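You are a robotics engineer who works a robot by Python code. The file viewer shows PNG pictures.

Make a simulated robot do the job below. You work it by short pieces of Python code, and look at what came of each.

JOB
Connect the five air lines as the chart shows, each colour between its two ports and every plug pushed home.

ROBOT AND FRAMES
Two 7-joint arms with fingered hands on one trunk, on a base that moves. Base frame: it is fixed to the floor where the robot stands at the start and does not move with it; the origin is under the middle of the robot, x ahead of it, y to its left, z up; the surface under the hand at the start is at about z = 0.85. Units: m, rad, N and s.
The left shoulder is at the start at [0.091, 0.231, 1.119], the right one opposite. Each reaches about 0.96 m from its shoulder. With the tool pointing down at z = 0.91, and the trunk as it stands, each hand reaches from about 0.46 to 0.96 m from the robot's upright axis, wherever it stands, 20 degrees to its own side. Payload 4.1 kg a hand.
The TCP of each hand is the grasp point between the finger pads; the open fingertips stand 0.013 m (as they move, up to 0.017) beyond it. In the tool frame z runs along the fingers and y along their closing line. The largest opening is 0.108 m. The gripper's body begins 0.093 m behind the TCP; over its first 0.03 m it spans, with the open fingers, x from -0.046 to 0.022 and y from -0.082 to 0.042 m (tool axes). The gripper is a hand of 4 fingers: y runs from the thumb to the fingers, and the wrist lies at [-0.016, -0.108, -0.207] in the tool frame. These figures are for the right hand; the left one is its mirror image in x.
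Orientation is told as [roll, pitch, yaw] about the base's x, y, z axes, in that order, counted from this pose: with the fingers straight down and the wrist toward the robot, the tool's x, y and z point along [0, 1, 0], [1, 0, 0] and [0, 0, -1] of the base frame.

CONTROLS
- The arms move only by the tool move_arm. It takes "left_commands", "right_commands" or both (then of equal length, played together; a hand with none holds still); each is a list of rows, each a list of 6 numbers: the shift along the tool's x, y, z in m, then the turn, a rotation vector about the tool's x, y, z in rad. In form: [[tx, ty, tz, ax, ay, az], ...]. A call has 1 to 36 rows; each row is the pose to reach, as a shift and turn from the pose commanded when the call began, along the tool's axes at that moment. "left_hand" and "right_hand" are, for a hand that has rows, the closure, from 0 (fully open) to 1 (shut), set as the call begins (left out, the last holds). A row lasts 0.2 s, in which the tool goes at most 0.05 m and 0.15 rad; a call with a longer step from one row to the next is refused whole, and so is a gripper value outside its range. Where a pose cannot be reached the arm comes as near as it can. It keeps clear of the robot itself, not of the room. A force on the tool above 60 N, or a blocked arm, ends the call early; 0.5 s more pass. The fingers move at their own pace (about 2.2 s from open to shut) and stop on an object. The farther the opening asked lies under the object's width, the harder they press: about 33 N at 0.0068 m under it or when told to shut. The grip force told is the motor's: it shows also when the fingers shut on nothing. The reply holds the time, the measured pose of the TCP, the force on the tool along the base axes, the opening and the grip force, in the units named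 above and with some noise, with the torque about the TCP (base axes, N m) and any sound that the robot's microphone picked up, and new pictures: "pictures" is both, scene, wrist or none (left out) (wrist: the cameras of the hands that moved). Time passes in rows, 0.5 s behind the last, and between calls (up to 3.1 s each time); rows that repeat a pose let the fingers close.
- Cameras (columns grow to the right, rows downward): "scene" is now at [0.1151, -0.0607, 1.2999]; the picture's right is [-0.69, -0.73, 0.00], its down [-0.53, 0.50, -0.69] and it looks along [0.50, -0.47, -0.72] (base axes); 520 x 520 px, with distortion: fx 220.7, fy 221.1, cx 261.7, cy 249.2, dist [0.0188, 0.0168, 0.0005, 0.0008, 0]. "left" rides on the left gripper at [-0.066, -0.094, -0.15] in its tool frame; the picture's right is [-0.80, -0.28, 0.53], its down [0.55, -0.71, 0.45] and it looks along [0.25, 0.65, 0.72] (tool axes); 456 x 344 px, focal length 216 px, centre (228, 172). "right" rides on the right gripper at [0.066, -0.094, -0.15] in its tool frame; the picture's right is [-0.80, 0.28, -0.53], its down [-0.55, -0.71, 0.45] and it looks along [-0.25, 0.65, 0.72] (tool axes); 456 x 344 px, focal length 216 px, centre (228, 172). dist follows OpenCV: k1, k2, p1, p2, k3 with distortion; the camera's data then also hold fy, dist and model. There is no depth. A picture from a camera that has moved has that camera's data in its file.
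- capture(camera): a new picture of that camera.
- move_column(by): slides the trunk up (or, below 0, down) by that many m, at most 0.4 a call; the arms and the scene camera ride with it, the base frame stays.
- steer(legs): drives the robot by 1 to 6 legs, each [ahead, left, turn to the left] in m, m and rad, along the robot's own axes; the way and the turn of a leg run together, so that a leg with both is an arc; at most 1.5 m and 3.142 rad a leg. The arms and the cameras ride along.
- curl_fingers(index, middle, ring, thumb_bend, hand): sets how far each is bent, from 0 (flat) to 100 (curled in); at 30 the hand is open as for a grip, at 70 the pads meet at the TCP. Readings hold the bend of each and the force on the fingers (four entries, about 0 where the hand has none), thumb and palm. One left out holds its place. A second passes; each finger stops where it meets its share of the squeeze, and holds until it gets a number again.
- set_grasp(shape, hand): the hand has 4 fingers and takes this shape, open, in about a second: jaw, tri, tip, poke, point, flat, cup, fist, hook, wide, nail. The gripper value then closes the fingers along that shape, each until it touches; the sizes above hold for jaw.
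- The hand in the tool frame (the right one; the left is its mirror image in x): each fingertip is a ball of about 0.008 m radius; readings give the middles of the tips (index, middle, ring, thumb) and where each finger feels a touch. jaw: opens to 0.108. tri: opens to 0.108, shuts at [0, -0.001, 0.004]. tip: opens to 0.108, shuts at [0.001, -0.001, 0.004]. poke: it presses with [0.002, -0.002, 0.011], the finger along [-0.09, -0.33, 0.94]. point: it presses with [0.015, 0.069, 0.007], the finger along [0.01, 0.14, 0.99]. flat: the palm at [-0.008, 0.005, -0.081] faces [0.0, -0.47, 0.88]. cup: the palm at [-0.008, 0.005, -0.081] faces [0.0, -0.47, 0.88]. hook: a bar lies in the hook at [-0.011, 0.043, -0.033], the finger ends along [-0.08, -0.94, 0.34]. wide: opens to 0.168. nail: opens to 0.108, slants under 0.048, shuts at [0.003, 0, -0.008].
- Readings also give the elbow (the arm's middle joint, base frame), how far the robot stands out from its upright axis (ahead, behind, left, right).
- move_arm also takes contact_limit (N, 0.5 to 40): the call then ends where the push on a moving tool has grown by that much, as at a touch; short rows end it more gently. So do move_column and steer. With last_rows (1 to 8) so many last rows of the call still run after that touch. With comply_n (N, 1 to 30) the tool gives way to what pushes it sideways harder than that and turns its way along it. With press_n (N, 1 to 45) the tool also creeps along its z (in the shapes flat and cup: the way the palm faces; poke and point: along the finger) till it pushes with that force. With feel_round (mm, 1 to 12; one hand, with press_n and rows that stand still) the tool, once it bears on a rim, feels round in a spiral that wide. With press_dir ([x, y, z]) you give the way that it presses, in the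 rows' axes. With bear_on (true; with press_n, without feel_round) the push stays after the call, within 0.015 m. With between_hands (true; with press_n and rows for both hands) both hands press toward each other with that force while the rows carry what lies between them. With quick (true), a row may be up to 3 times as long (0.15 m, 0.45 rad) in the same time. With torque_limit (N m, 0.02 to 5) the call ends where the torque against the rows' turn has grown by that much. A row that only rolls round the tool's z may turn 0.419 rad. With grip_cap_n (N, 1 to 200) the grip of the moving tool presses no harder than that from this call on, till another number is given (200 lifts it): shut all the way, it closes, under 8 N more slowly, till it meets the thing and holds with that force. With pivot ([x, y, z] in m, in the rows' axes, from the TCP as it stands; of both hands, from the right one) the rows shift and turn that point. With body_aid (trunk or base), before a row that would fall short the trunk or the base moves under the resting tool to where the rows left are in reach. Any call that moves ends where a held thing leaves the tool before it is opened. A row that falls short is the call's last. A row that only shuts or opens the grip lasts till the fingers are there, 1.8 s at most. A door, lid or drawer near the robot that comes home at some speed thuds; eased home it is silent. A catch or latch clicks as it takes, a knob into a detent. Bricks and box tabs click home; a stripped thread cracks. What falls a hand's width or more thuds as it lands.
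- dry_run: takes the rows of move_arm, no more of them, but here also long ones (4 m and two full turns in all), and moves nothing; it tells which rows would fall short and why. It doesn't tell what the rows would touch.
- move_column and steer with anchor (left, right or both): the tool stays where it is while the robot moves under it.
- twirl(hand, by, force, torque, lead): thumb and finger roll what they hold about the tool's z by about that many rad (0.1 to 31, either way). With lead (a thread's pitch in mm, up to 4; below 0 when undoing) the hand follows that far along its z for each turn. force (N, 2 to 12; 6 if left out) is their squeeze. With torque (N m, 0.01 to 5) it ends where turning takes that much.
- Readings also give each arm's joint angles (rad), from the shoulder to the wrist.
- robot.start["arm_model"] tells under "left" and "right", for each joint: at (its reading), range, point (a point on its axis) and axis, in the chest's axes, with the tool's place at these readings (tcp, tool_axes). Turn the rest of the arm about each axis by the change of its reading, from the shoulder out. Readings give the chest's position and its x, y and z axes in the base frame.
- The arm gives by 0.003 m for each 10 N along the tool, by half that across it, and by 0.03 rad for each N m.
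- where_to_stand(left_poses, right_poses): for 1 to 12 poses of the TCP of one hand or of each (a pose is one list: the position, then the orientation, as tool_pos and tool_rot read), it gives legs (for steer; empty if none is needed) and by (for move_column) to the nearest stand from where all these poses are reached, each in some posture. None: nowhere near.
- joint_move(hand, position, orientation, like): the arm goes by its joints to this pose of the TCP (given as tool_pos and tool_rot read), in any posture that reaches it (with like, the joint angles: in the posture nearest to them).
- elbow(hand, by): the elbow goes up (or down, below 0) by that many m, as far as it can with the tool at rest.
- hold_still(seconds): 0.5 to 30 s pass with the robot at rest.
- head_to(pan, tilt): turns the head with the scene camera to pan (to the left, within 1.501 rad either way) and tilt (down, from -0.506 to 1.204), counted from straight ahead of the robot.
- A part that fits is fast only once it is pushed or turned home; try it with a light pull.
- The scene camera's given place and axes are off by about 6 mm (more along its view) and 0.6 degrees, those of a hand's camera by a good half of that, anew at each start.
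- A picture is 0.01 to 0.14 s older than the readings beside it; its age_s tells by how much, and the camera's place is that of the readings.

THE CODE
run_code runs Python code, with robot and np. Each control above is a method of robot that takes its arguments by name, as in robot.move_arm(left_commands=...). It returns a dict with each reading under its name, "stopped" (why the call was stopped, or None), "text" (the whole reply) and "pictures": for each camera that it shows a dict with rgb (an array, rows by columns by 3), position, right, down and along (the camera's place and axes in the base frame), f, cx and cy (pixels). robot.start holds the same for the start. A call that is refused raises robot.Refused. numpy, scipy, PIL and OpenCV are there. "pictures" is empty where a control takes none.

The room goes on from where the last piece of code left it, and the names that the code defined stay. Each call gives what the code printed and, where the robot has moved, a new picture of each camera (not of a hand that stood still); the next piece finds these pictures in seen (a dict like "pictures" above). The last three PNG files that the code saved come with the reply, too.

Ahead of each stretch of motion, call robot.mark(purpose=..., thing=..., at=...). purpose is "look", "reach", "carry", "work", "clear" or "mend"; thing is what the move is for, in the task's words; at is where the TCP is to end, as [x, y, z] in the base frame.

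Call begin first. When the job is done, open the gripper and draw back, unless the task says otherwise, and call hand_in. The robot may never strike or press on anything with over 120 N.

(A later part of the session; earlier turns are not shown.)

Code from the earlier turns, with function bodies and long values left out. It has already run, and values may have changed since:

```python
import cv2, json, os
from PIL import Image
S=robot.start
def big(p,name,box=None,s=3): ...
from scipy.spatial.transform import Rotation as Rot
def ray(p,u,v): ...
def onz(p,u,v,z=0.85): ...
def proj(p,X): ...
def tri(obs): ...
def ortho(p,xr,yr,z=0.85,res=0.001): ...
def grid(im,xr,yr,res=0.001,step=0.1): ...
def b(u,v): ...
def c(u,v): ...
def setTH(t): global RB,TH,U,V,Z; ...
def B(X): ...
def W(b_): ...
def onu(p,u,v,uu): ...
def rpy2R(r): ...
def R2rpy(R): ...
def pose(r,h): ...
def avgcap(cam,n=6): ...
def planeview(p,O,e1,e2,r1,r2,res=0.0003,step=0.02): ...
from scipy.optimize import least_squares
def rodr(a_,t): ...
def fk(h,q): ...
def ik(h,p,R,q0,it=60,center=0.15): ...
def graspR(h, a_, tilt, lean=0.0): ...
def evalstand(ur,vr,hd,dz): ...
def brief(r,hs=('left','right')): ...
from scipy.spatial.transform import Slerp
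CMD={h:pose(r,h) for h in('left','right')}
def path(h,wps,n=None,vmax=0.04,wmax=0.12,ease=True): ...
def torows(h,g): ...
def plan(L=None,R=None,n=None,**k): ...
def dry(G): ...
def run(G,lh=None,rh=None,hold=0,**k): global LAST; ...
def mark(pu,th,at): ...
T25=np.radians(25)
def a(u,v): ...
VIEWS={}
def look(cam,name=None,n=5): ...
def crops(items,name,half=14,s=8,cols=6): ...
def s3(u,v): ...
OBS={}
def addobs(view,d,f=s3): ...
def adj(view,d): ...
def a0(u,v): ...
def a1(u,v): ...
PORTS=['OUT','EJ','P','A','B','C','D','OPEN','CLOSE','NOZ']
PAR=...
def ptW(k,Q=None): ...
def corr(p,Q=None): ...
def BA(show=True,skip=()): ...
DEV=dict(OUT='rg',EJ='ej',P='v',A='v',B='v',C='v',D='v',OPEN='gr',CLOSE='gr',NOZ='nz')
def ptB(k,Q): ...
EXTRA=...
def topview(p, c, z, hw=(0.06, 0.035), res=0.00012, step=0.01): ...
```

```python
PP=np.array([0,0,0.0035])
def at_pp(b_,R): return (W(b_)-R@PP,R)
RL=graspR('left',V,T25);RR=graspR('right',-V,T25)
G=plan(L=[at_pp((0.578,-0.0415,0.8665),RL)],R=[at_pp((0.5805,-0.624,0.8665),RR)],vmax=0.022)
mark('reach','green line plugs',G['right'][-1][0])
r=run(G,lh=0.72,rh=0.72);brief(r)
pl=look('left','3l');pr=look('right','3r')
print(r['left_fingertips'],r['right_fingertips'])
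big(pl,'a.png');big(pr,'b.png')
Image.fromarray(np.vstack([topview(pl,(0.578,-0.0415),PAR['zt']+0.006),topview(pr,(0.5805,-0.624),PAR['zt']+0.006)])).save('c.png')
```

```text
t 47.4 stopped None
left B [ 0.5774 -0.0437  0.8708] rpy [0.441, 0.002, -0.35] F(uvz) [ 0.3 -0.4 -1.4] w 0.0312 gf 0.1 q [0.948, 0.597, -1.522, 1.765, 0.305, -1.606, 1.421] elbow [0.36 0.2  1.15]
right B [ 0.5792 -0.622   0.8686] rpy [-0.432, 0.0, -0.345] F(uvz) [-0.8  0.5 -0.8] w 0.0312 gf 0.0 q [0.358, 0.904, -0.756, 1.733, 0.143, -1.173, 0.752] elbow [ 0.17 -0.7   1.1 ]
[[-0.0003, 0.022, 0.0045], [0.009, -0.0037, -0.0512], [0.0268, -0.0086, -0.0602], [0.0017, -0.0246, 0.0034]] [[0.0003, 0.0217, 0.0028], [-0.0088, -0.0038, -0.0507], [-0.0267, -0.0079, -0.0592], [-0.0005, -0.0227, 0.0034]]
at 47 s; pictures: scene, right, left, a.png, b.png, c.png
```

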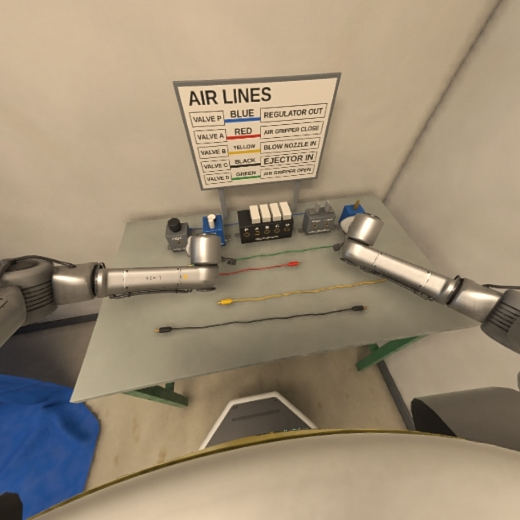

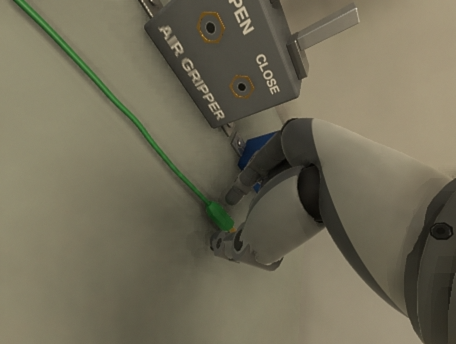

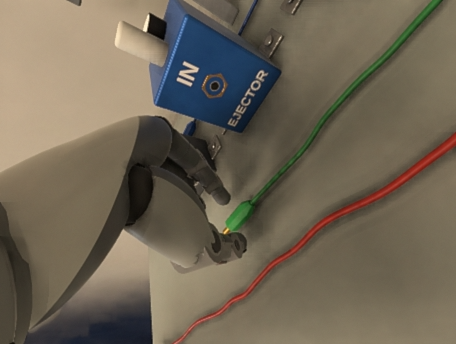

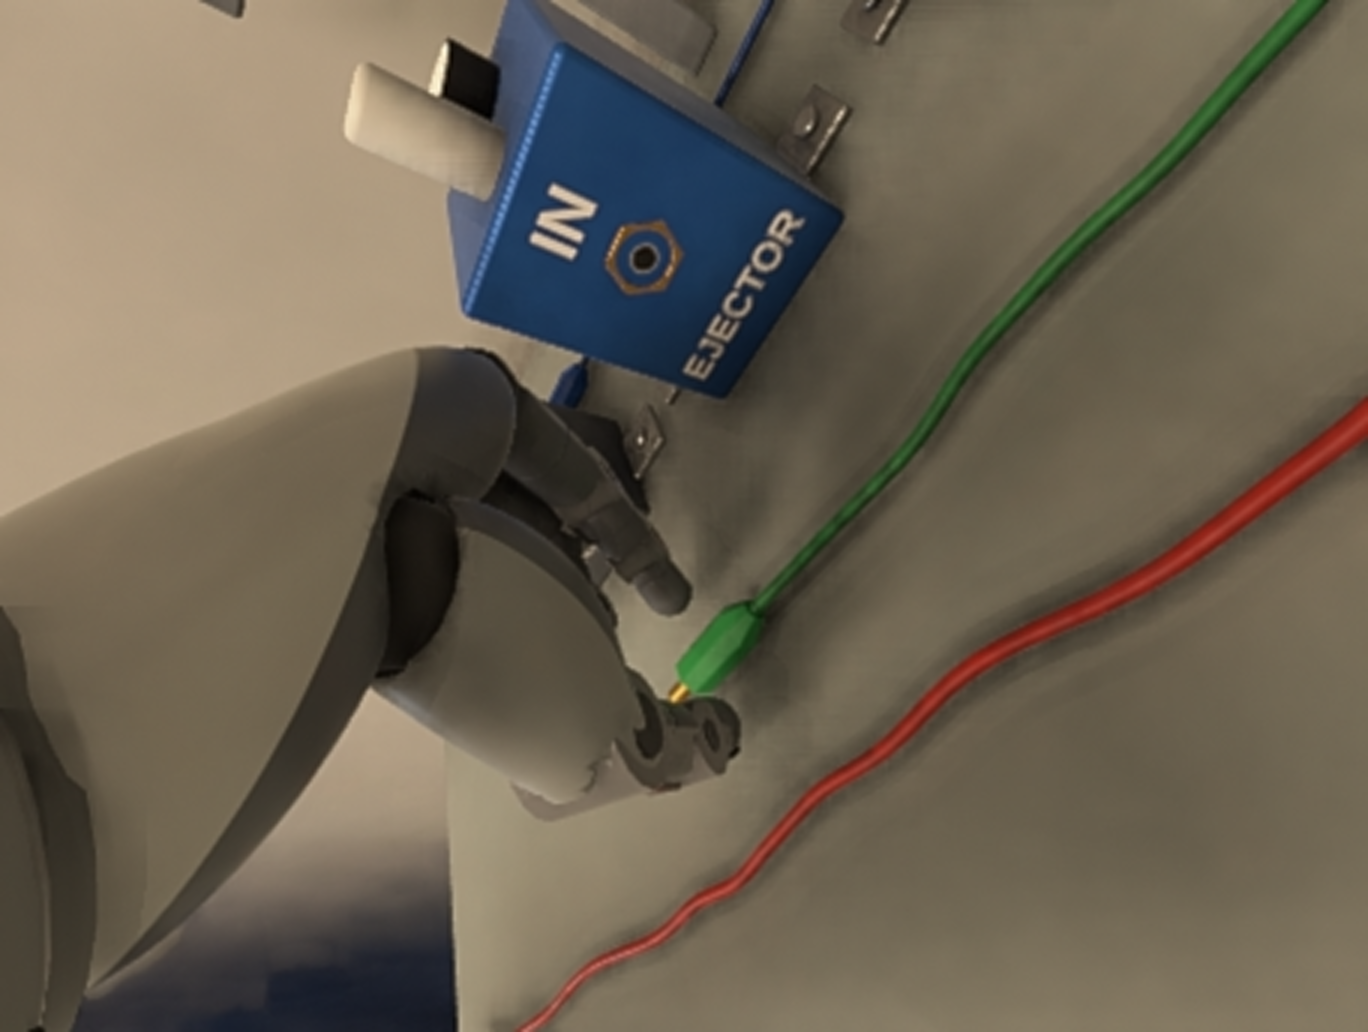

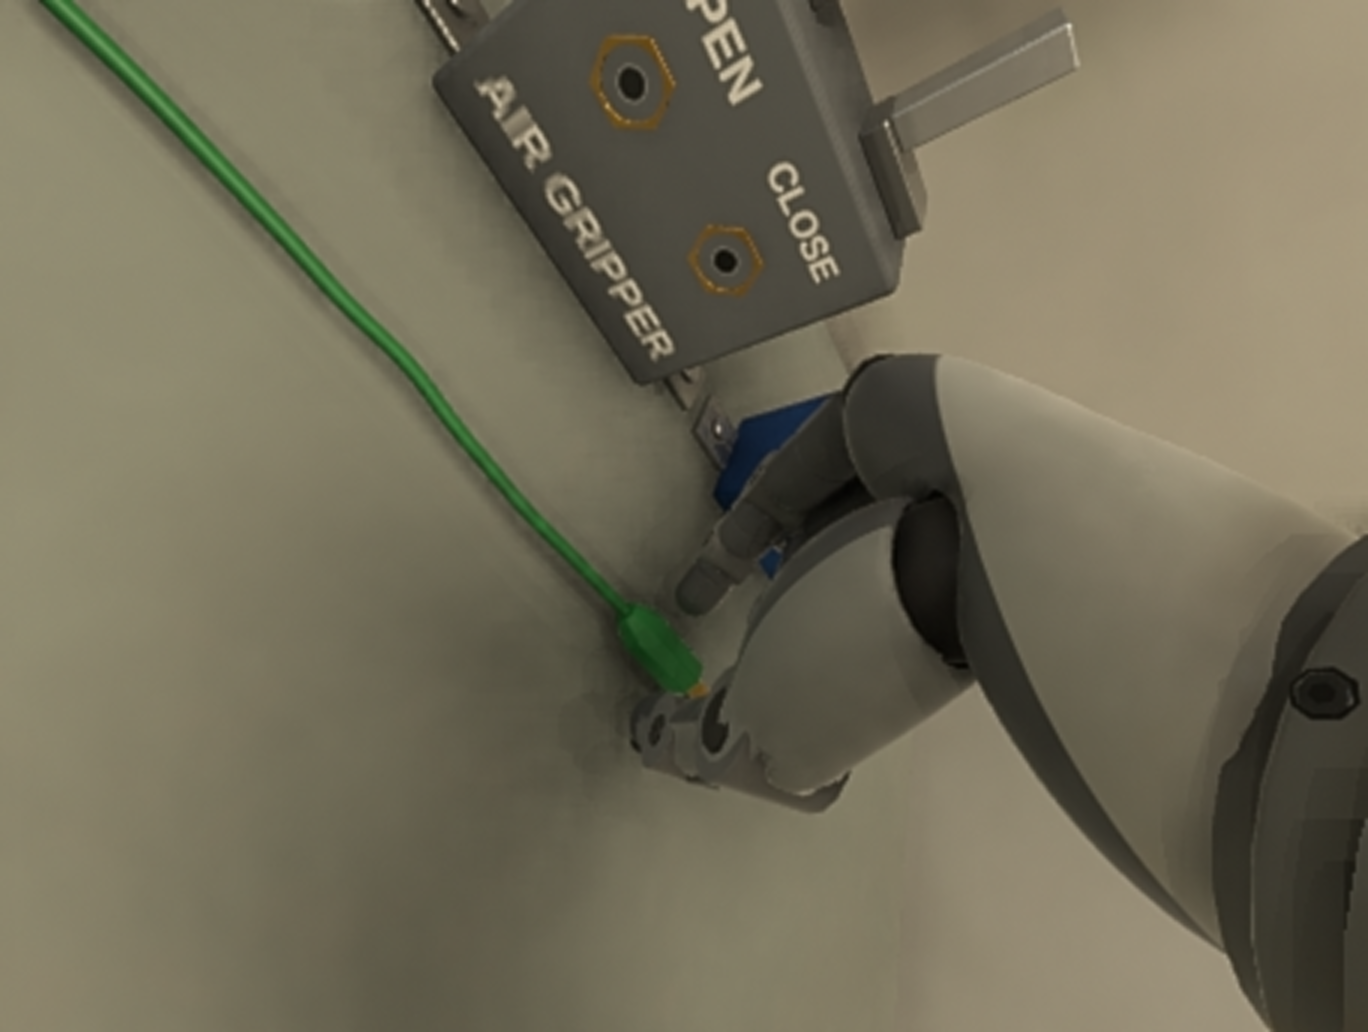

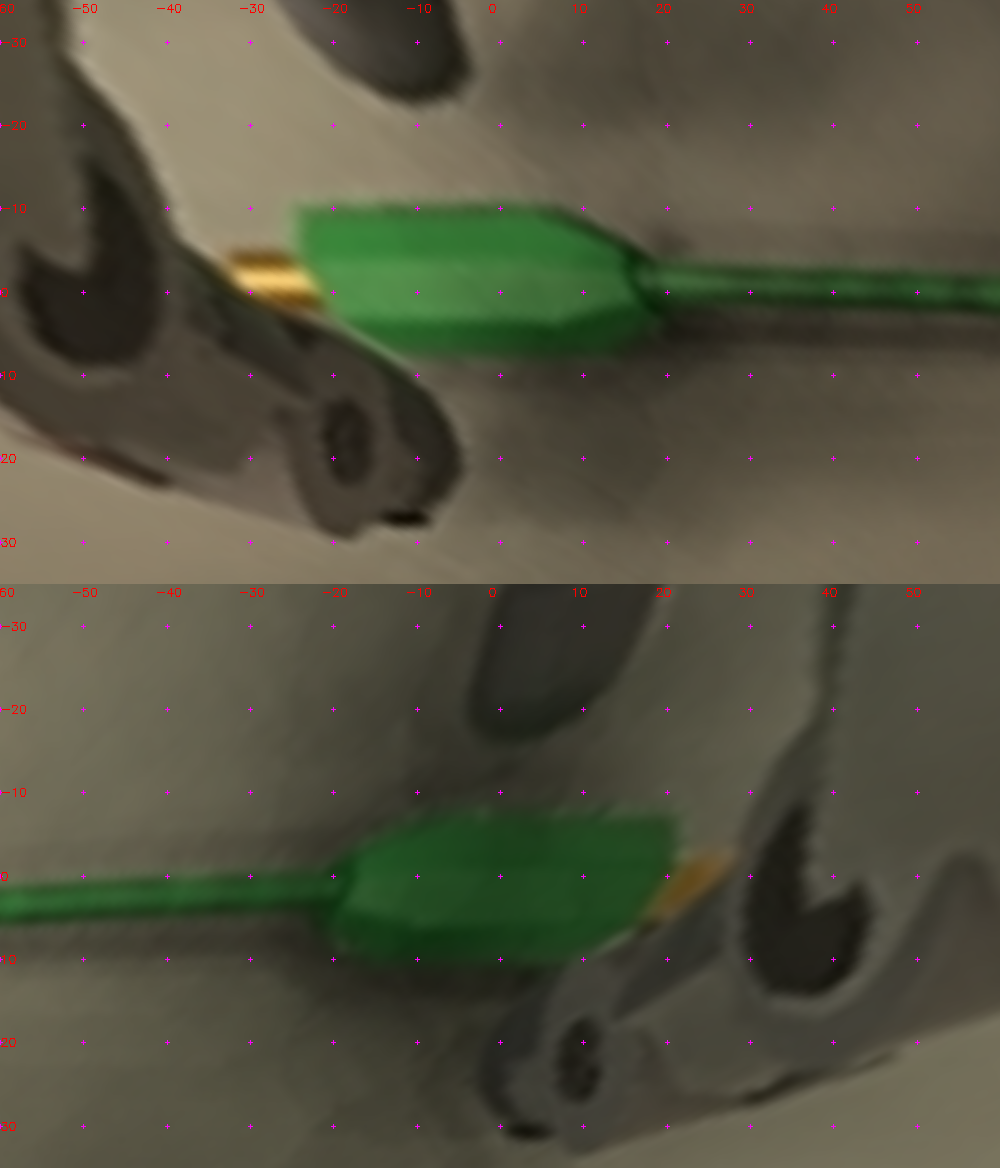

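```python
addobs('3l',dict(EJ=(644,258),ejBR=(845,215),ejBL=(724,400),ejTR=(560,42),ejTL=(465,315),ejTLb=(447,193),chBL=(241,18)))
addobs('3r',dict(OPEN=(632,82),CLOSE=(725,261),grBL=(431,78),grBR=(641,386),grTR=(896,291),nzBL=(713,495)))
# feet screws and cable-plug joints as extra tie points
addobs('3l',dict(gLrear=(757,607),ft1=(838,104),ft2=(818,85)));addobs('2l',dict(gLrear=(970,582)))
for k in('ft1','ft2'):OBS.pop(('3l',k))
addobs('3r',dict(gRrear=(624,609)));addobs('2r',dict(gRrear=(445,593)))
def refine_port(view,k,rad=None):
    p=VIEWS[view];uv=OBS[(view,k)];g=p['rgb'].astype(float).sum(2)
    C=corr(p);X=ptW(k)
    for it in range(4):
        O=onu(C,*uv,X@U);e=np.arange(-0.0036,0.00361,0.0001);A1,A2=np.meshgrid(e,e)
        P=O+A1.reshape(-1,1)*V+A2.reshape(-1,1)*Z;q=proj(C,P).astype(np.float32)
        im=cv2.remap(g.astype(np.float32),q[:,0].reshape(A1.shape),q[:,1].reshape(A1.shape),cv2.INTER_CUBIC)
        m=np.hypot(A1,A2)<0.0036;th=0.5*(im[m].min()+np.percentile(im[m],85));w=np.clip(th-im,0,None)*m
        uv=proj(C,O+(w*A1).sum()/w.sum()*V+(w*A2).sum()/w.sum()*Z)[0]
    d=uv-OBS[(view,k)];OBS[(view,k)]=uv;return d
for v,k in list(OBS):
    if k in PORTS and v[0] in '23': print(v,k,refine_port(v,k))
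crops([(f'{v} {k}',VIEWS[v],*uv) for (v,k),uv in OBS.items() if v[0]=='3' or 'rear' in k],'a.png')
BA()
```

```text
2l EJ [-0.0299  0.0164]
2l OUT [0.2656 0.0934]
2r OPEN [0.03   0.1949]
2r CLOSE [0.0103 0.1443]
2r NOZ [ 0.0268 -0.0306]
3l EJ [0.0156 0.0449]
3r OPEN [-0.2015  0.5719]
3r CLOSE [-0.0785 -0.0077]
dth=3.3±2.3 uf=652.1±1.4 zt=852.0±1.2 zp=900.3±1.2 ztop=940.1±1.5 OUT=10.6±1.4 EJ=-114.6±1.4 P=-233.8±1.4 pitch=38.2±0.2 OPEN=-497.7±1.1 CLOSE=-545.5±1.2 NOZ=-656.1±1.4 rgL=46.1±1.5 rgR=-26.4±1.4 rgb=709.8±1.8 ejL=-81.7±1.5 ejR=-148.7±1.4 ejb=729.1±1.8 vL=-211.2±1.5 vR=-412.3±1.2 vb=737.9±2.6 grL=-470.8±1.1 grR=-572.0±1.3 grb=730.0±100.0 nzL=-624.1±1.4 nzR=-685.8±1.7 nzb=700.1±2.0 left0=0.6±1.2 left1=-1.1±1.5 left2=1.3±1.5 left3=-8.5±3.2 left4=0.5±2.1 left5=6.6±2.2 left6=-1.0±2.1 right0=-2.6±1.3 right1=-2.3±1.6 right2=-5.5±1.3 right3=2.9±1.8 right4=-7.3±2.5 right5=-1.7±1.8 right6=-0.3±1.9 scene0=4.5±3.0 scene1=9.5±3.3 scene2=14.9±2.3 scene3=8.7±4.1 scene4=2.3±3.3 scene5=3.9±2.3 scene6=0.1±2.0 chBL_u=794.8±1.9 chBL_v=-89.6±1.6 chBL_z=1009.0±1.4 gLtip_u=577.5±1.6 gLtip_v=-11.9±1.5 gLtip_z=855.5±1.7 chBR_u=793.3±7.1 chBR_v=-530.2±1.6 chBR_z=1008.8±2.1 gRtip_u=582.4±4.2 gRtip_v=-654.0±5.4 gRtip_z=851.4±7.4 rRtip_u=525.6±2.0 rRtip_v=-411.9±1.8 rRtip_z=851.0±4.7 rLtip_u=522.1±2.3 rLtip_v=227.4±2.2 rLtip_z=854.8±4.5 rgdu=0.2±0.6 rgdz=-0.1±0.4 rgdt=-0.4±1.1 ejdu=-0.2±0.5 ejdz=0.6±0.5 ejdt=0.2±1.0 grdu=-0.0±0.5 grdz=-0.0±0.4 grdt=-0.2±1.1 nzdu=-0.2±0.6 nzdz=-0.2±0.5 nzdt=-0.2±1.2 vdu=0.2±0.4 vdz=-0.1±0.4 vdt=0.5±1.6 gLrear_u=576.3±1.9 gLrear_v=-61.6±2.1 gLrear_z=858.3±2.6 gRrear_u=581.8±2.4 gRrear_v=-604.6±2.3 gRrear_z=853.2±3.1
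0l rms 0.45 {'rgTR': [1.6, 0.1]}
0r rms 0.48 {'OUT': [0.5, 0.2], 'ejBR': [-1.0, -0.0], 'vBR': [0.4, 1.9], 'grBL': [-0.3, 1.4]}
0s rms 0.29 {}
1s rms 0.18 {}
2l rms 0.50 {'ejTL': [-1.1, -0.2], 'rgBL': [-1.1, 0.8]}
2r rms 0.32 {'vBR': [-1.0, 0.3]}
3l rms 0.72 {'EJ': [0.8, 0.1], 'ejTLb': [0.6, 2.4]}
3r rms 0.29 {}
at 47 s; pictures: a.png
```

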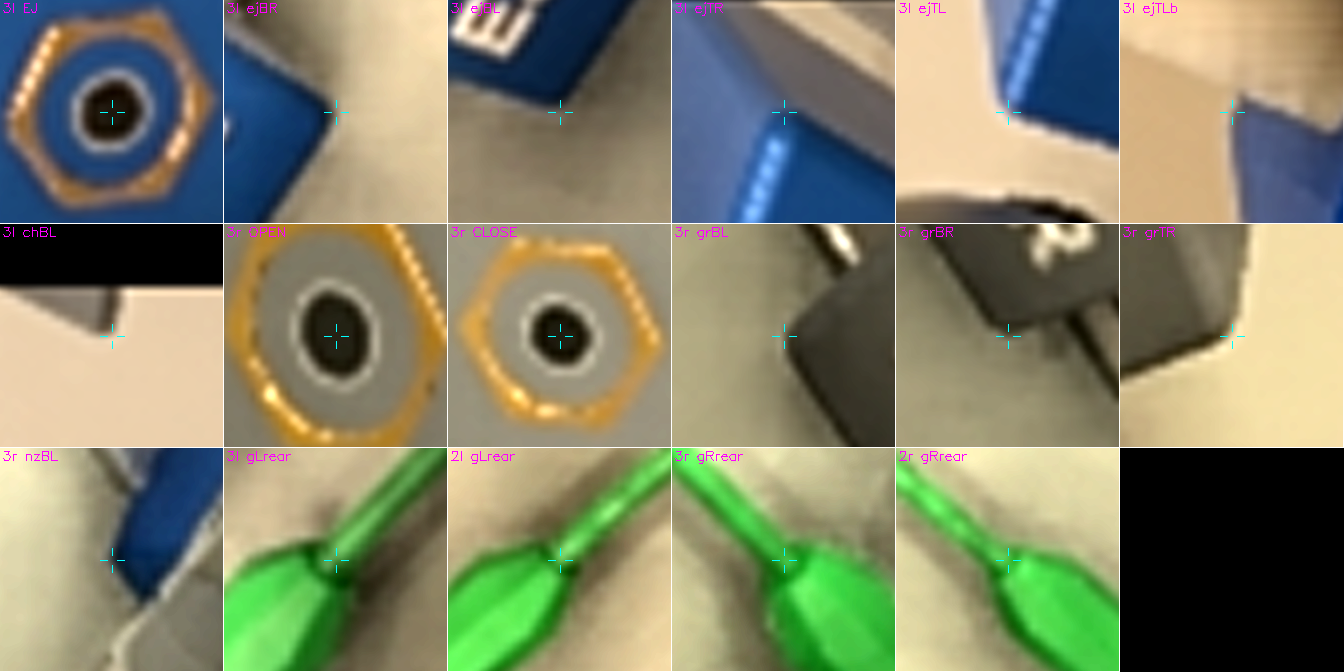

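```python
for rr,vs in((S,'0'),(r,'3')):
    for h in('left','right'):
        p_,R_=pose(rr,h);c_=VIEWS[vs+h[0]]
        print(vs,h,R_.T@(c_['position']-p_),R_.T@c_['right'],R_.T@c_['along'])
R3=r
T=[]
for h in('left','right'):
    p_,R_=pose(r,h);row=[]
    for C in(VIEWS['3'+h[0]],corr(VIEWS['3'+h[0]])):
        im=cv2.resize(C['rgb'][170:280,175:285],None,fx=6,fy=6,interpolation=cv2.INTER_CUBIC)
        im=np.clip(im*1.6,0,255).astype(np.uint8)
        for i in(0,3):
            X=p_+R_@r[h+'_fingertips'][i];uv=proj(C,X)[0];rad=0.008*C['f']/((X-C['position'])@C['along'])
            cv2.circle(im,(int((uv[0]-175+.5)*6),int((uv[1]-170+.5)*6)),int(rad*6),(0,255,255),1)
        row.append(im)
    T.append(np.hstack(row))
Image.fromarray(np.vstack(T)).save('a.png')
```

```text
0 left [-0.0661 -0.0927 -0.1501] [-0.7985 -0.2799  0.533 ] [0.2519 0.6488 0.7181]
0 right [ 0.0639 -0.094  -0.1512] [-0.7977  0.2841 -0.5319] [-0.2478  0.6496  0.7187]
3 left [-0.0644 -0.0947 -0.1493] [-0.7984 -0.2824  0.5318] [0.2483 0.65   0.7182]
3 right [ 0.0648 -0.0947 -0.1498] [-0.7978  0.2816 -0.5331] [-0.2516  0.6481  0.7188]
at 47 s; pictures: a.png
```

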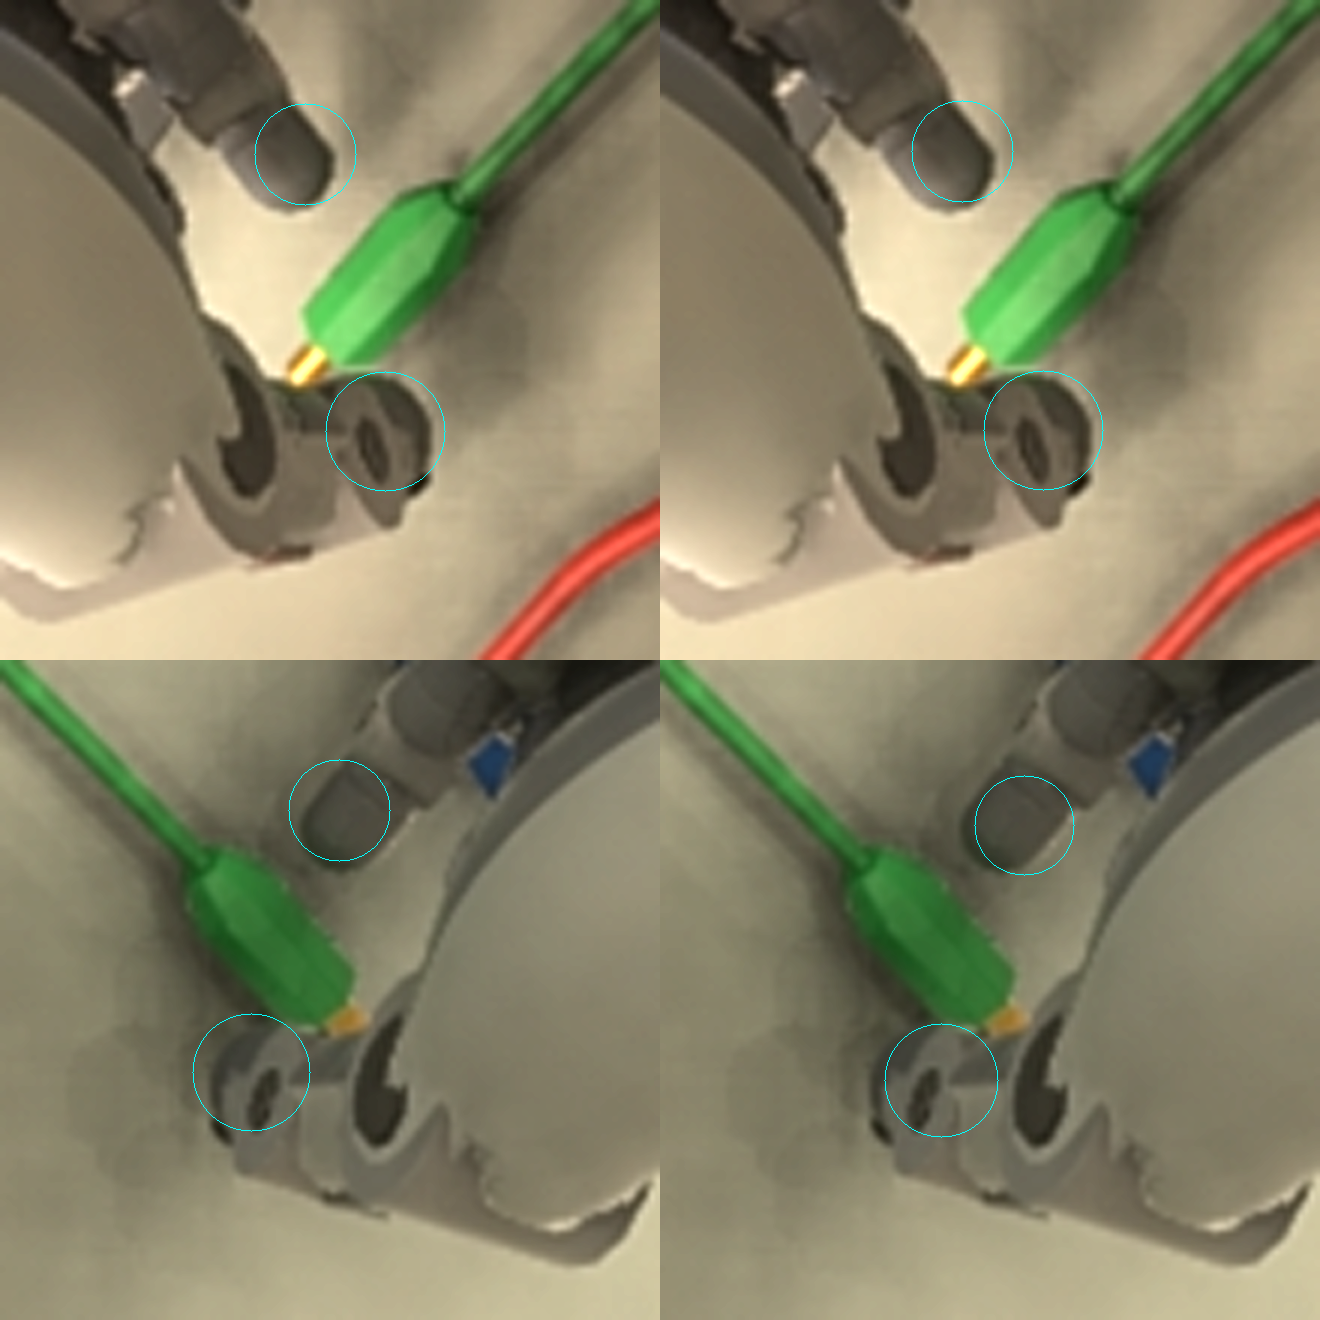

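```python
def mountN(h):
    s=1 if h=='right' else -1
    M=np.array([[-0.798,0.282*s,-0.5325*s],[-0.549*s,-0.7065,0.447],[-0.2495*s,0.649,0.7186]]).T
    uu,_,vv=np.linalg.svd(M);return np.array([0.0655*s,-0.094,-0.150]),uu@vv
def campose(p):
    t,M=mountN(p['cam']);Mc=np.stack([p['right'],p['down'],p['along']],1);uu,_,vv=np.linalg.svd(Mc);R_=uu@vv@M.T
    return p['position']-R_@t,R_
TIPOBS=[('3l',R3['left_fingertips'][0],(222.8,196.7)),('3l',R3['left_fingertips'][3],(237.5,240.3)),('3r',R3['right_fingertips'][0],(232.0,197.0)),('3r',R3['right_fingertips'][3],(218.7,239.2))]
def tipres(Q):
    o=[]
    for v,x,uv in TIPOBS:
        p_,R_=campose(VIEWS[v]);o.append((proj(corr(VIEWS[v],Q),p_+R_@x)[0]-uv)/1.0)
    return o
OBS.pop(('3l','ejTLb'));adj('3l',dict(ejBR=(-.3,.2),ejBL=(0,-.5),ejTL=(-1,.3),chBL=(-.5,0)));adj('3r',dict(grBR=(-.5,-.3),nzBL=(.4,0)))
adj('3l',dict(gLrear=(-.5,.5)));adj('2l',dict(gLrear=(-.3,.3)))
EXTRA=EXTRA[:2]+[tipres,lambda Q:[(Q[k+'_z']-Q['zt']-0.0065)/0.0007 for k in('gLtip','gRtip','rLtip','rRtip','gLrear','gRrear')]]
BA();print(np.array(tipres(PAR)))
for h in('left','right'): print(h,B(campose(VIEWS['3'+h[0]])[0]),B(pose(R3,h)[0]),B(CMD[h][0]))
```

```text
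dth=4.9±1.9 uf=650.9±0.9 zt=852.8±0.9 zp=901.4±0.9 ztop=941.2±1.3 OUT=8.6±0.9 EJ=-116.6±0.9 P=-235.7±0.8 pitch=38.2±0.2 OPEN=-499.0±0.7 CLOSE=-546.8±0.7 NOZ=-657.5±1.0 rgL=44.2±1.1 rgR=-28.3±1.0 rgb=708.6±1.5 ejL=-83.4±0.9 ejR=-150.6±0.9 ejb=726.6±1.6 vL=-213.1±1.0 vR=-413.3±0.9 vb=736.4±2.5 grL=-471.9±0.7 grR=-573.2±0.8 grb=730.0±100.0 nzL=-625.6±0.9 nzR=-687.2±1.4 nzb=699.2±1.7 left0=1.0±0.7 left1=-2.0±1.0 left2=-1.3±1.3 left3=-10.7±3.2 left4=1.0±1.9 left5=7.6±1.9 left6=-1.9±2.4 right0=-0.4±0.9 right1=-1.1±0.7 right2=-6.0±1.1 right3=2.9±1.6 right4=-10.0±2.0 right5=-2.9±1.4 right6=-1.1±2.0 scene0=7.6±2.9 scene1=6.7±2.9 scene2=13.5±2.1 scene3=5.5±3.8 scene4=1.2±3.3 scene5=2.3±2.0 scene6=0.2±2.0 chBL_u=793.2±1.5 chBL_v=-91.5±1.1 chBL_z=1010.1±1.1 gLtip_u=575.2±1.2 gLtip_v=-14.6±1.1 gLtip_z=858.7±1.1 chBR_u=792.6±7.0 chBR_v=-531.3±1.3 chBR_z=1009.8±1.9 gRtip_u=577.9±1.3 gRtip_v=-650.7±1.4 gRtip_z=859.3±1.1 rRtip_u=523.1±1.3 rRtip_v=-412.7±1.3 rRtip_z=859.2±1.1 rLtip_u=519.5±1.8 rLtip_v=224.6±1.5 rLtip_z=859.2±1.1 rgdu=0.2±0.6 rgdz=-0.1±0.4 rgdt=-0.4±1.1 ejdu=-0.2±0.5 ejdz=0.5±0.5 ejdt=0.2±1.0 grdu=-0.0±0.5 grdz=0.1±0.4 grdt=-0.0±1.1 nzdu=-0.1±0.6 nzdz=-0.3±0.5 nzdt=-0.3±1.2 vdu=0.1±0.4 vdz=-0.1±0.4 vdt=0.6±1.6 gLrear_u=574.7±1.1 gLrear_v=-63.0±1.1 gLrear_z=859.4±1.1 gRrear_u=577.9±1.1 gRrear_v=-602.9±1.2 gRrear_z=859.1±1.1
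0l rms 0.50 {'rgTR': [1.6, 0.2]}
0r rms 0.46 {'OUT': [0.5, 0.1], 'vBR': [0.1, 1.7], 'grBL': [-0.5, 1.3]}
0s rms 0.42 {'P': [0.1, 0.5], 'rRtip': [0.5, -1.4]}
1s rms 0.24 {}
2l rms 0.54 {'EJ': [-0.6, -0.2], 'ejTL': [-1.3, -0.2], 'chBL': [-1.2, -0.3]}
2r rms 0.35 {'vBR': [-1.1, 0.4]}
3l rms 0.44 {'EJ': [0.7, 0.1]}
3r rms 0.29 {}
[[ 1.475  -0.6656]
 [ 0.059   1.6373]
 [ 2.0034  0.0167]
 [ 1.0905  0.1948]]
left [ 0.5769 -0.0427  0.8705] [ 0.5774 -0.0437  0.8708] [ 0.578  -0.043   0.8697]
right [ 0.5783 -0.623   0.8688] [ 0.5792 -0.622   0.8686] [ 0.5805 -0.6225  0.8697]
at 47 s; pictures: none, as the robot has not moved
```

```python
def line(h,d,n):
    p0,Rs=CMD[h];return {h:[(p0+np.array(d)*(i+1)/n,Rs) for i in range(n)]}
for h,du in(('right',0),('left',-0.0008)):
    mark('reach','green line plug',CMD[h][0]-0.006*Z)
    r=run(line(h,W((du,0,-0.010)),5),contact_limit=2.5)
    brief(r,[h]);print(r[h+'_finger forces'],r[h+'_fingertips']);print(r['text'][:200])
    p_=look(h,None,1);print('cam',B(campose(p_)[0]))
```

```text
t 48.9 stopped stopped in row 5 (right hand): the force on the tool changed by as much as was asked; the commanded pose now lies on the row's line, as far along as the tool got
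right B [ 0.5799 -0.6232  0.8638] rpy [-0.432, 0.0, -0.345] F(uvz) [0.6 0.7 0.3] w 0.0317 gf 0.1 q [0.354, 0.895, -0.756, 1.719, 0.134, -1.161, 0.754] elbow [ 0.17 -0.7   1.1 ]
[0.1, 0.0, 0.0, 0.0, 0.0, 0.0] [[0.0003, 0.0217, 0.0028], [-0.0088, -0.0038, -0.0507], [-0.0267, -0.0079, -0.0592], [-0.0005, -0.0227, 0.0034]]
t: 48.9
left_tool_pos: [0.5277, -0.2387, 0.8709]
left_tool_rot: [0.437, 0.002, -0.352]
left_wrist_force: [-0.1, -0.6, 1.0]
left_wrist_torque: [-0.04, -0.02, -0.01]
left_width: 0.0312
left_grip_force: 
cam [ 0.5795 -0.6229  0.8633]
t 50.8 stopped stopped in row 5 (left hand): the force on the tool changed by as much as was asked; the commanded pose now lies on the row's line, as far along as the tool got
left B [ 0.5762 -0.0442  0.862 ] rpy [0.437, 0.0, -0.352] F(uvz) [-1.  -0.7  1.6] w 0.0287 gf 0.0 q [0.937, 0.588, -1.527, 1.745, 0.293, -1.592, 1.424] elbow [0.35 0.19 1.14]
[1.7, 0.1, 0.0, 0.0, 0.0, 0.1] [[-0.0004, 0.022, 0.0045], [0.009, -0.0037, -0.0512], [0.0268, -0.0086, -0.0602], [0.0017, -0.0246, 0.0034]]
t: 50.8
left_tool_pos: [0.5263, -0.2386, 0.862]
left_tool_rot: [0.437, 0.0, -0.352]
left_wrist_force: [-1.2, -0.3, 1.6]
left_wrist_torque: [-0.03, -0.02, 0.03]
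left_width: 0.0287
left_grip_force: 0.0

cam [ 0.5773 -0.043   0.863 ]
at 51 s; pictures: scene, right, left
```

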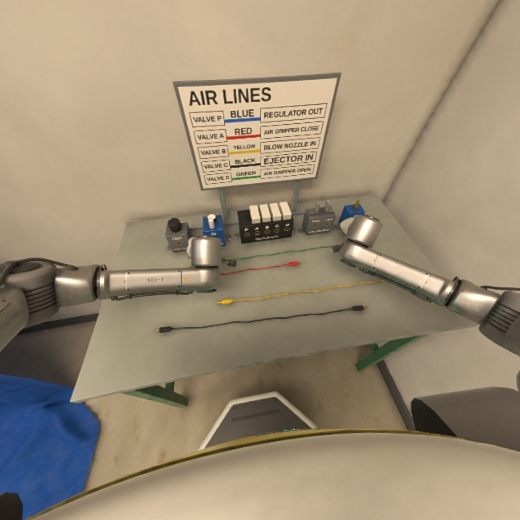

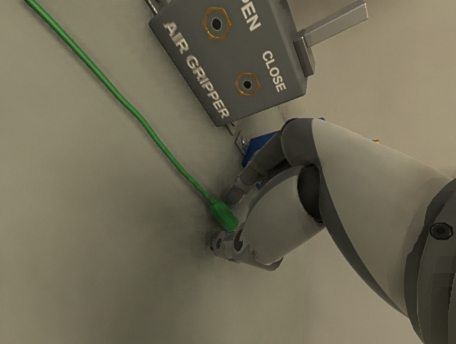

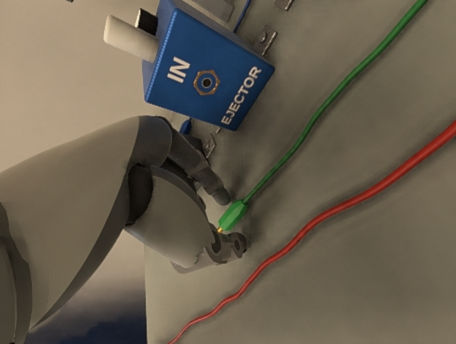

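```python
mark('reach','green line plugs',CMD['right'][0])
G={**line('left',(0,0,0.0),1),**line('right',(0,0,-0.0012),1)}
r=run(G,lh=1.0,rh=1.0,hold=4);brief(r)
for h in('left','right'):print(r[h+'_finger forces'],r[h+'_fingertips'],r[h+'_bend'])
pl=look('left','4l');pr=look('right','4r');R4=r
for p_ in(pl,pr):print('cam',B(campose(p_)[0]))
def zoom2(ps,name,box=(160,150,300,290),s=5,gain=1.5):
    Image.fromarray(np.hstack([np.clip(cv2.resize(p['rgb'][box[1]:box[3],box[0]:box[2]],None,fx=s,fy=s,interpolation=cv2.INTER_CUBIC)*gain,0,255).astype(np.uint8) for p in ps])).save(name)
zoom2([pl,pr],'a.png')
```

```text
t 52.2 stopped None
left B [ 0.5765 -0.0427  0.8636] rpy [0.439, -0.001, -0.347] F(uvz) [-1.   0.7  2.9] w 0.0091 gf 32.9 q [0.935, 0.59, -1.527, 1.747, 0.293, -1.593, 1.422] elbow [0.35 0.2  1.14]
right B [ 0.5802 -0.6223  0.8649] rpy [-0.434, -0.006, -0.346] F(uvz) [ 1.6 -1.3  5. ] w 0.0022 gf 23.1 q [0.354, 0.894, -0.756, 1.719, 0.127, -1.161, 0.756] elbow [ 0.16 -0.7   1.1 ]
[28.5, 0.1, 0.0, 0.0, 28.7, 0.0] [[-0.0011, 0.0088, 0.0037], [0.0084, -0.004, -0.0537], [0.0276, -0.0074, -0.0631], [-0.0003, -0.0137, 0.0026]] [69.0, 95.0, 97.0, 65.0]
[6.3, 0.0, 0.0, 0.0, 2.7, 0.0] [[0.0008, 0.0123, 0.0064], [-0.0088, -0.0038, -0.0507], [-0.0267, -0.0079, -0.0592], [-0.0003, -0.0138, 0.0042]] [63.0, 93.0, 95.0, 67.0]
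cam [ 0.5757 -0.0431  0.8643]
cam [ 0.5797 -0.6219  0.8647]
at 52 s; pictures: scene, right, left, a.png
```

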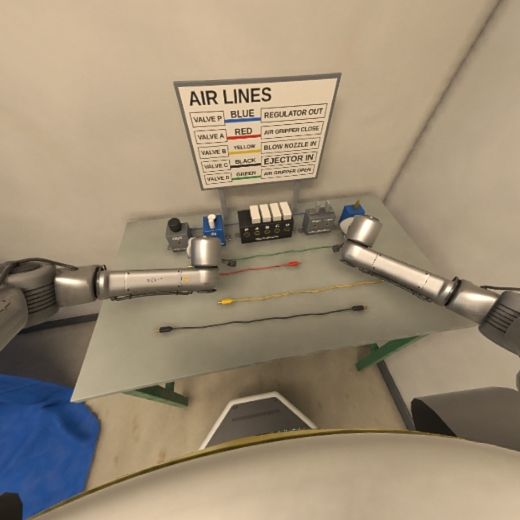

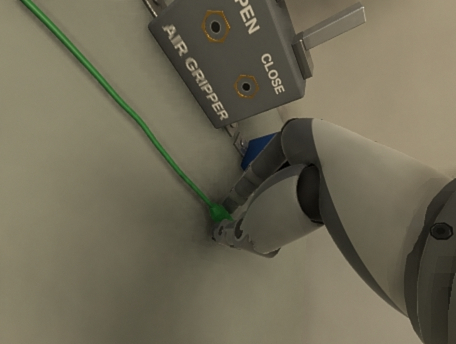

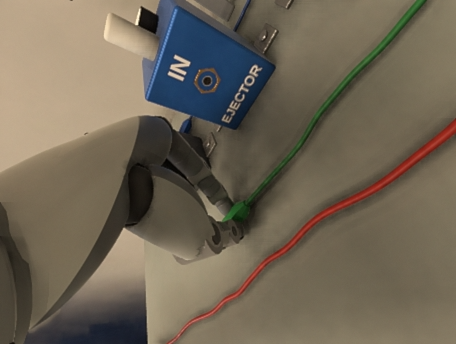

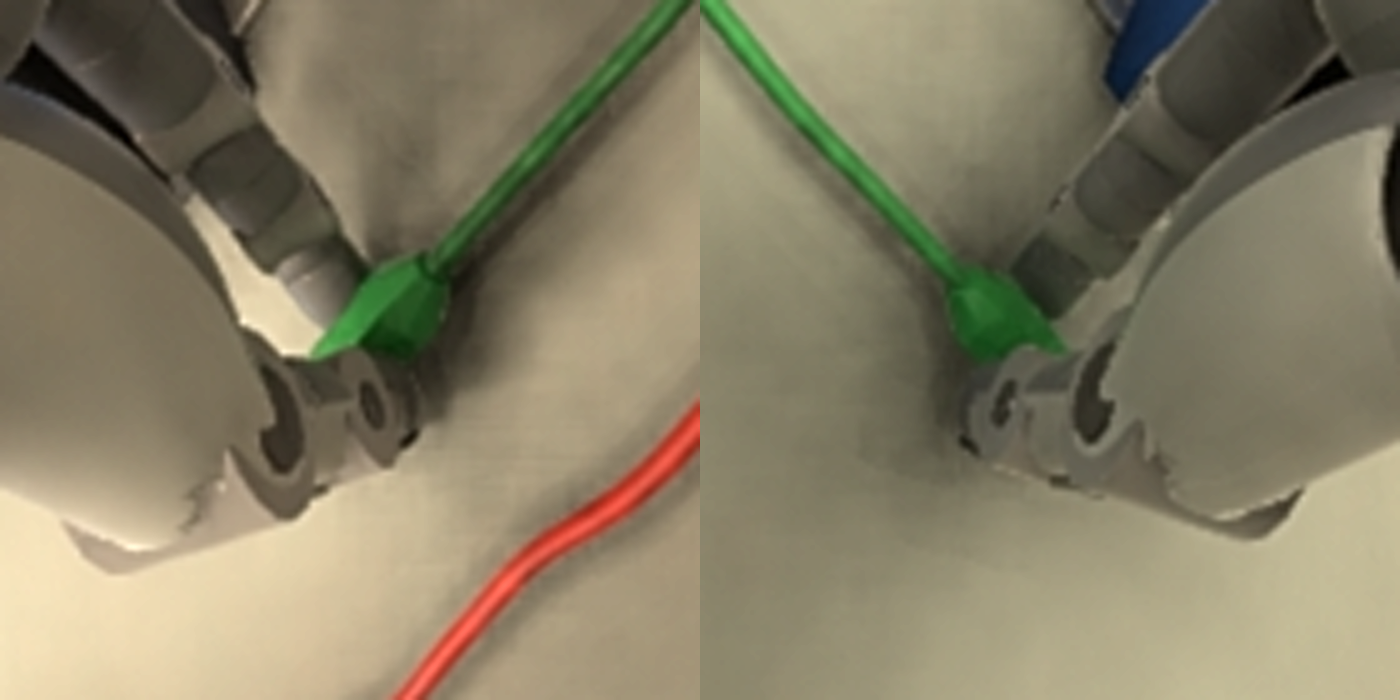

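```python
r=robot.hold_still(seconds=0.5);LAST=r;brief(r)
for h in('left','right'):print(r[h+'_finger forces'],r[h+'_fingertips'],r[h+'_bend'])
pr=look('right','4r');pl=look('left','4l');R4=r
zoom2([pl,pr],'a.png')
print(r['text'])
```

```text
t 52.7 stopped None
left B [ 0.5759 -0.0427  0.8641] rpy [0.439, 0.002, -0.351] F(uvz) [-0.7  1.3  3.4] w 0.0074 gf 32.7 q [0.937, 0.59, -1.525, 1.749, 0.295, -1.593, 1.422] elbow [0.35 0.2  1.14]
right B [ 0.5778 -0.6209  0.8642] rpy [-0.434, -0.004, -0.346] F(uvz) [-1.8 -0.4  4.9] w 0.0053 gf 33.0 q [0.354, 0.894, -0.757, 1.719, 0.131, -1.162, 0.754] elbow [ 0.16 -0.7   1.1 ]
[29.0, 0.1, 0.0, 0.0, 27.4, 0.0] [[-0.0007, 0.01, 0.0039], [0.0093, -0.0031, -0.0599], [0.0272, -0.0073, -0.0686], [-0.0003, -0.0137, 0.0026]] [68.0, 98.0, 100.0, 65.0]
[32.2, 0.1, 0.0, 0.0, 31.1, 0.0] [[0.0015, 0.0106, 0.0051], [-0.0092, -0.0037, -0.0554], [-0.027, -0.0074, -0.0653], [0.0013, -0.0108, 0.0036]] [66.0, 96.0, 98.0, 67.0]
t: 52.7
left_tool_pos: [0.5266, -0.2371, 0.8641]
left_tool_rot: [0.439, 0.002, -0.351]
left_wrist_force: [-0.2, 1.5, 3.4]
left_mean force: [-0.44, 1.43, 4.47]
left_wrist_torque: [0.05, 0.0, 0.01]
left_width: 0.0074
left_grip_force: 32.7
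left_shape: tip
left_bend: [68.0, 98.0, 100.0, 65.0]
left_finger forces: [29.0, 0.1, 0.0, 0.0, 27.4, 0.0]
left_fingertips: [[-0.0007, 0.01, 0.0039], [0.0093, -0.0031, -0.0599], [0.0272, -0.0073, -0.0686], [-0.0003, -0.0137, 0.0026]]
left_touch: [[-0.0004, 0.0059, 0.0035], -, -, [-0.002, -0.0089, 0.0049]]
left_joint angles: [0.937, 0.59, -1.525, 1.749, 0.295, -1.593, 1.422]
left_elbow: [0.3992, 0.0626, 1.143]
right_tool_pos: [0.3306, -0.7811, 0.8642]
right_tool_rot: [-0.434, -0.004, -0.346]
right_wrist_force: [-1.8, 0.2, 4.9]
right_mean force: [-0.53, -0.15, 4.35]
right_wrist_torque: [-0.01, 0.01, 0.04]
right_width: 0.0053
right_grip_force: 33.0
right_shape: tip
right_bend: [66.0, 96.0, 98.0, 67.0]
right_finger forces: [32.2, 0.1, 0.0, 0.0, 31.1, 0.0]
right_fingertips: [[0.0015, 0.0106, 0.0051], [-0.0092, -0.0037, -0.0554], [-0.027, -0.0074, -0.0653], [0.0013, -0.0108, 0.0036]]
right_touch: [[0.0012, 0.0077, 0.0049], -, -, [0.0012, -0.0057, 0.0046]]
right_joint angles: [0.354, 0.894, -0.757, 1.719, 0.131, -1.162, 0.754]
right_elbow: [-0.0862, -0.7114, 1.0977]
trunk travel left (down, up): [-0.83, 0.11]
robot x, y, heading: [-0.0999, -0.151, -0.363]
stands out: [0.672, 0.289, 0.448, 0.6]
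chest position: [-0.0987, -0.1547, 1.3227]
chest axes: [[0.9351, -0.3544, -0.0026], [0.3544, 0.9351, 0.0006], [0.0022, -0.0015, 1.0]]
head pan, tilt: [-0.148, 0.901]
at 53 s; pictures: scene, right, a.png
```

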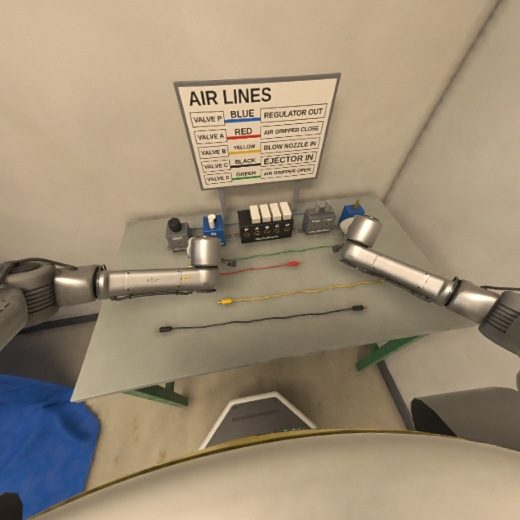

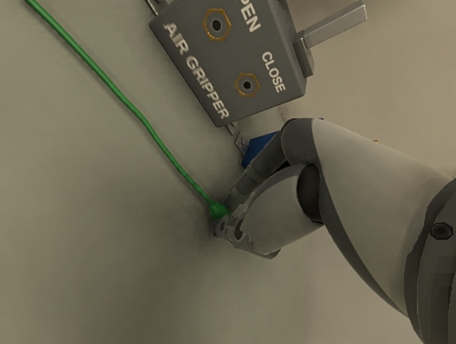

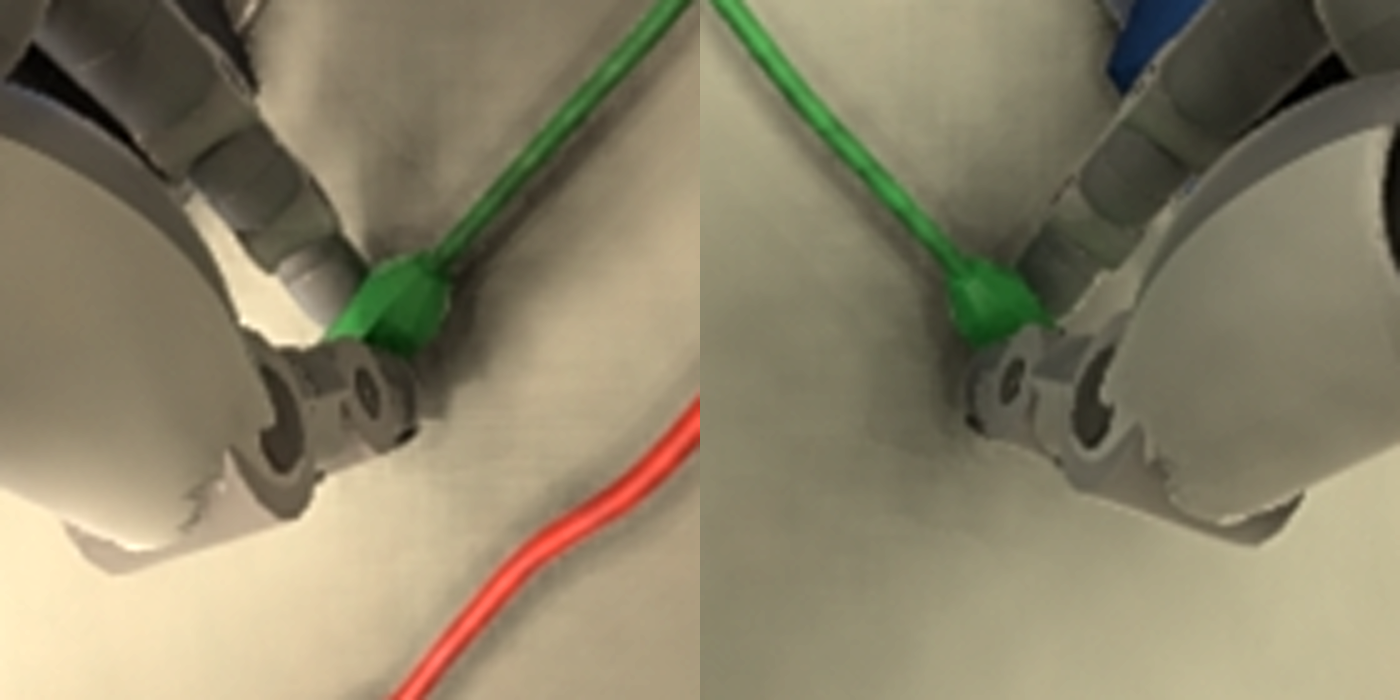

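```python
from matplotlib.path import Path as MPath
```

```text
Traceback (most recent call last):
  File "code22", line 2, in <module>
    from matplotlib.path import Path as MPath
ModuleNotFoundError: No module named 'matplotlib'
at 53 s; pictures: none, as the robot has not moved
```

```python
HANDPOLY=np.array([(456,178),(312,118),(292,118),(281,132),(250,160),(222,200),(208,205),(210,238),(240,252),(272,258),(290,235),(323,222),(360,280),(410,318),(420,344),(456,344)],np.float32)
def simcam(h,p_,R_):
    t,M=mountN(h);Mc=R_@M
    return dict(position=p_+R_@t,right=Mc[:,0],down=Mc[:,1],along=Mc[:,2],f=215.5,cx=228.,cy=172.,cam=h)
def vis(h,pose_,X):
    uv=proj(simcam(h,*pose_),X)[0];u2=uv.copy()
    if h=='left':u2[0]=456-u2[0]
    d=-cv2.pointPolygonTest(HANDPOLY,(float(u2[0]),float(u2[1])),True)
    return int(min(d,uv[0],uv[1],456-uv[0],344-uv[1]))
RLi=graspR('left',U,T25);RRi=graspR('right',U,T25)
for b_ in[(0.60,-0.30,0.985),(0.60,-0.33,0.97),(0.61,-0.30,0.96),(0.62,-0.32,0.98)]:
    print(b_,{k:vis('left',at_pp(b_,RLi),ptW(k)) for k in PORTS},vis('left',at_pp(b_,RLi),W((0.61,-0.499,0.901))))
def mid(Ra,Rb,f): return Slerp([0,1],Rot.from_matrix([Ra,Rb]))(f).as_matrix()
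G=plan(L=[at_pp((0.574,-0.06,0.895),mid(RL,RLi,0.08)),at_pp((0.575,-0.18,0.96),mid(RL,RLi,0.55)),at_pp((0.605,-0.31,0.98),RLi)],
       R=[at_pp((0.577,-0.612,0.89),mid(RR,RRi,0.08)),at_pp((0.575,-0.55,0.912),mid(RR,RRi,0.6)),at_pp((0.605,-0.499,0.903),RRi)],vmax=0.03,wmax=0.1)
print(len(G['left']),dry(G))
```

```text
(0.6, -0.3, 0.985) {'OUT': -934, 'EJ': -160, 'P': 40, 'A': 40, 'B': 16, 'C': 3, 'D': 12, 'OPEN': 23, 'CLOSE': 30, 'NOZ': 42} 45
(0.6, -0.33, 0.97) {'OUT': -2026, 'EJ': -277, 'P': 0, 'A': 47, 'B': 27, 'C': 4, 'D': -2, 'OPEN': 15, 'CLOSE': 22, 'NOZ': 36} 38
(0.61, -0.3, 0.96) {'OUT': -1393, 'EJ': -192, 'P': 40, 'A': 31, 'B': 4, 'C': -1, 'D': 8, 'OPEN': 23, 'CLOSE': 30, 'NOZ': 40} 46
(0.62, -0.32, 0.98) {'OUT': -1812, 'EJ': -235, 'P': 23, 'A': 60, 'B': 30, 'C': 15, 'D': 14, 'OPEN': 29, 'CLOSE': 36, 'NOZ': 47} 53
17 every row is in reach
left fingertips at the last pose, as now bent (base frame): [[0.459, -0.506, 0.98], [0.448, -0.487, 1.041], [0.46, -0.489, 1.057], [0.467, -0.485, 0.982]]
right fingertips at the last pose, as now bent (base frame): [[0.4, -0.663, 0.901], [0.379, -0.672, 0.96], [0.39, -0.68, 0.976], [0.392, -0.684, 0.903]]
at 53 s; pictures: scene
```

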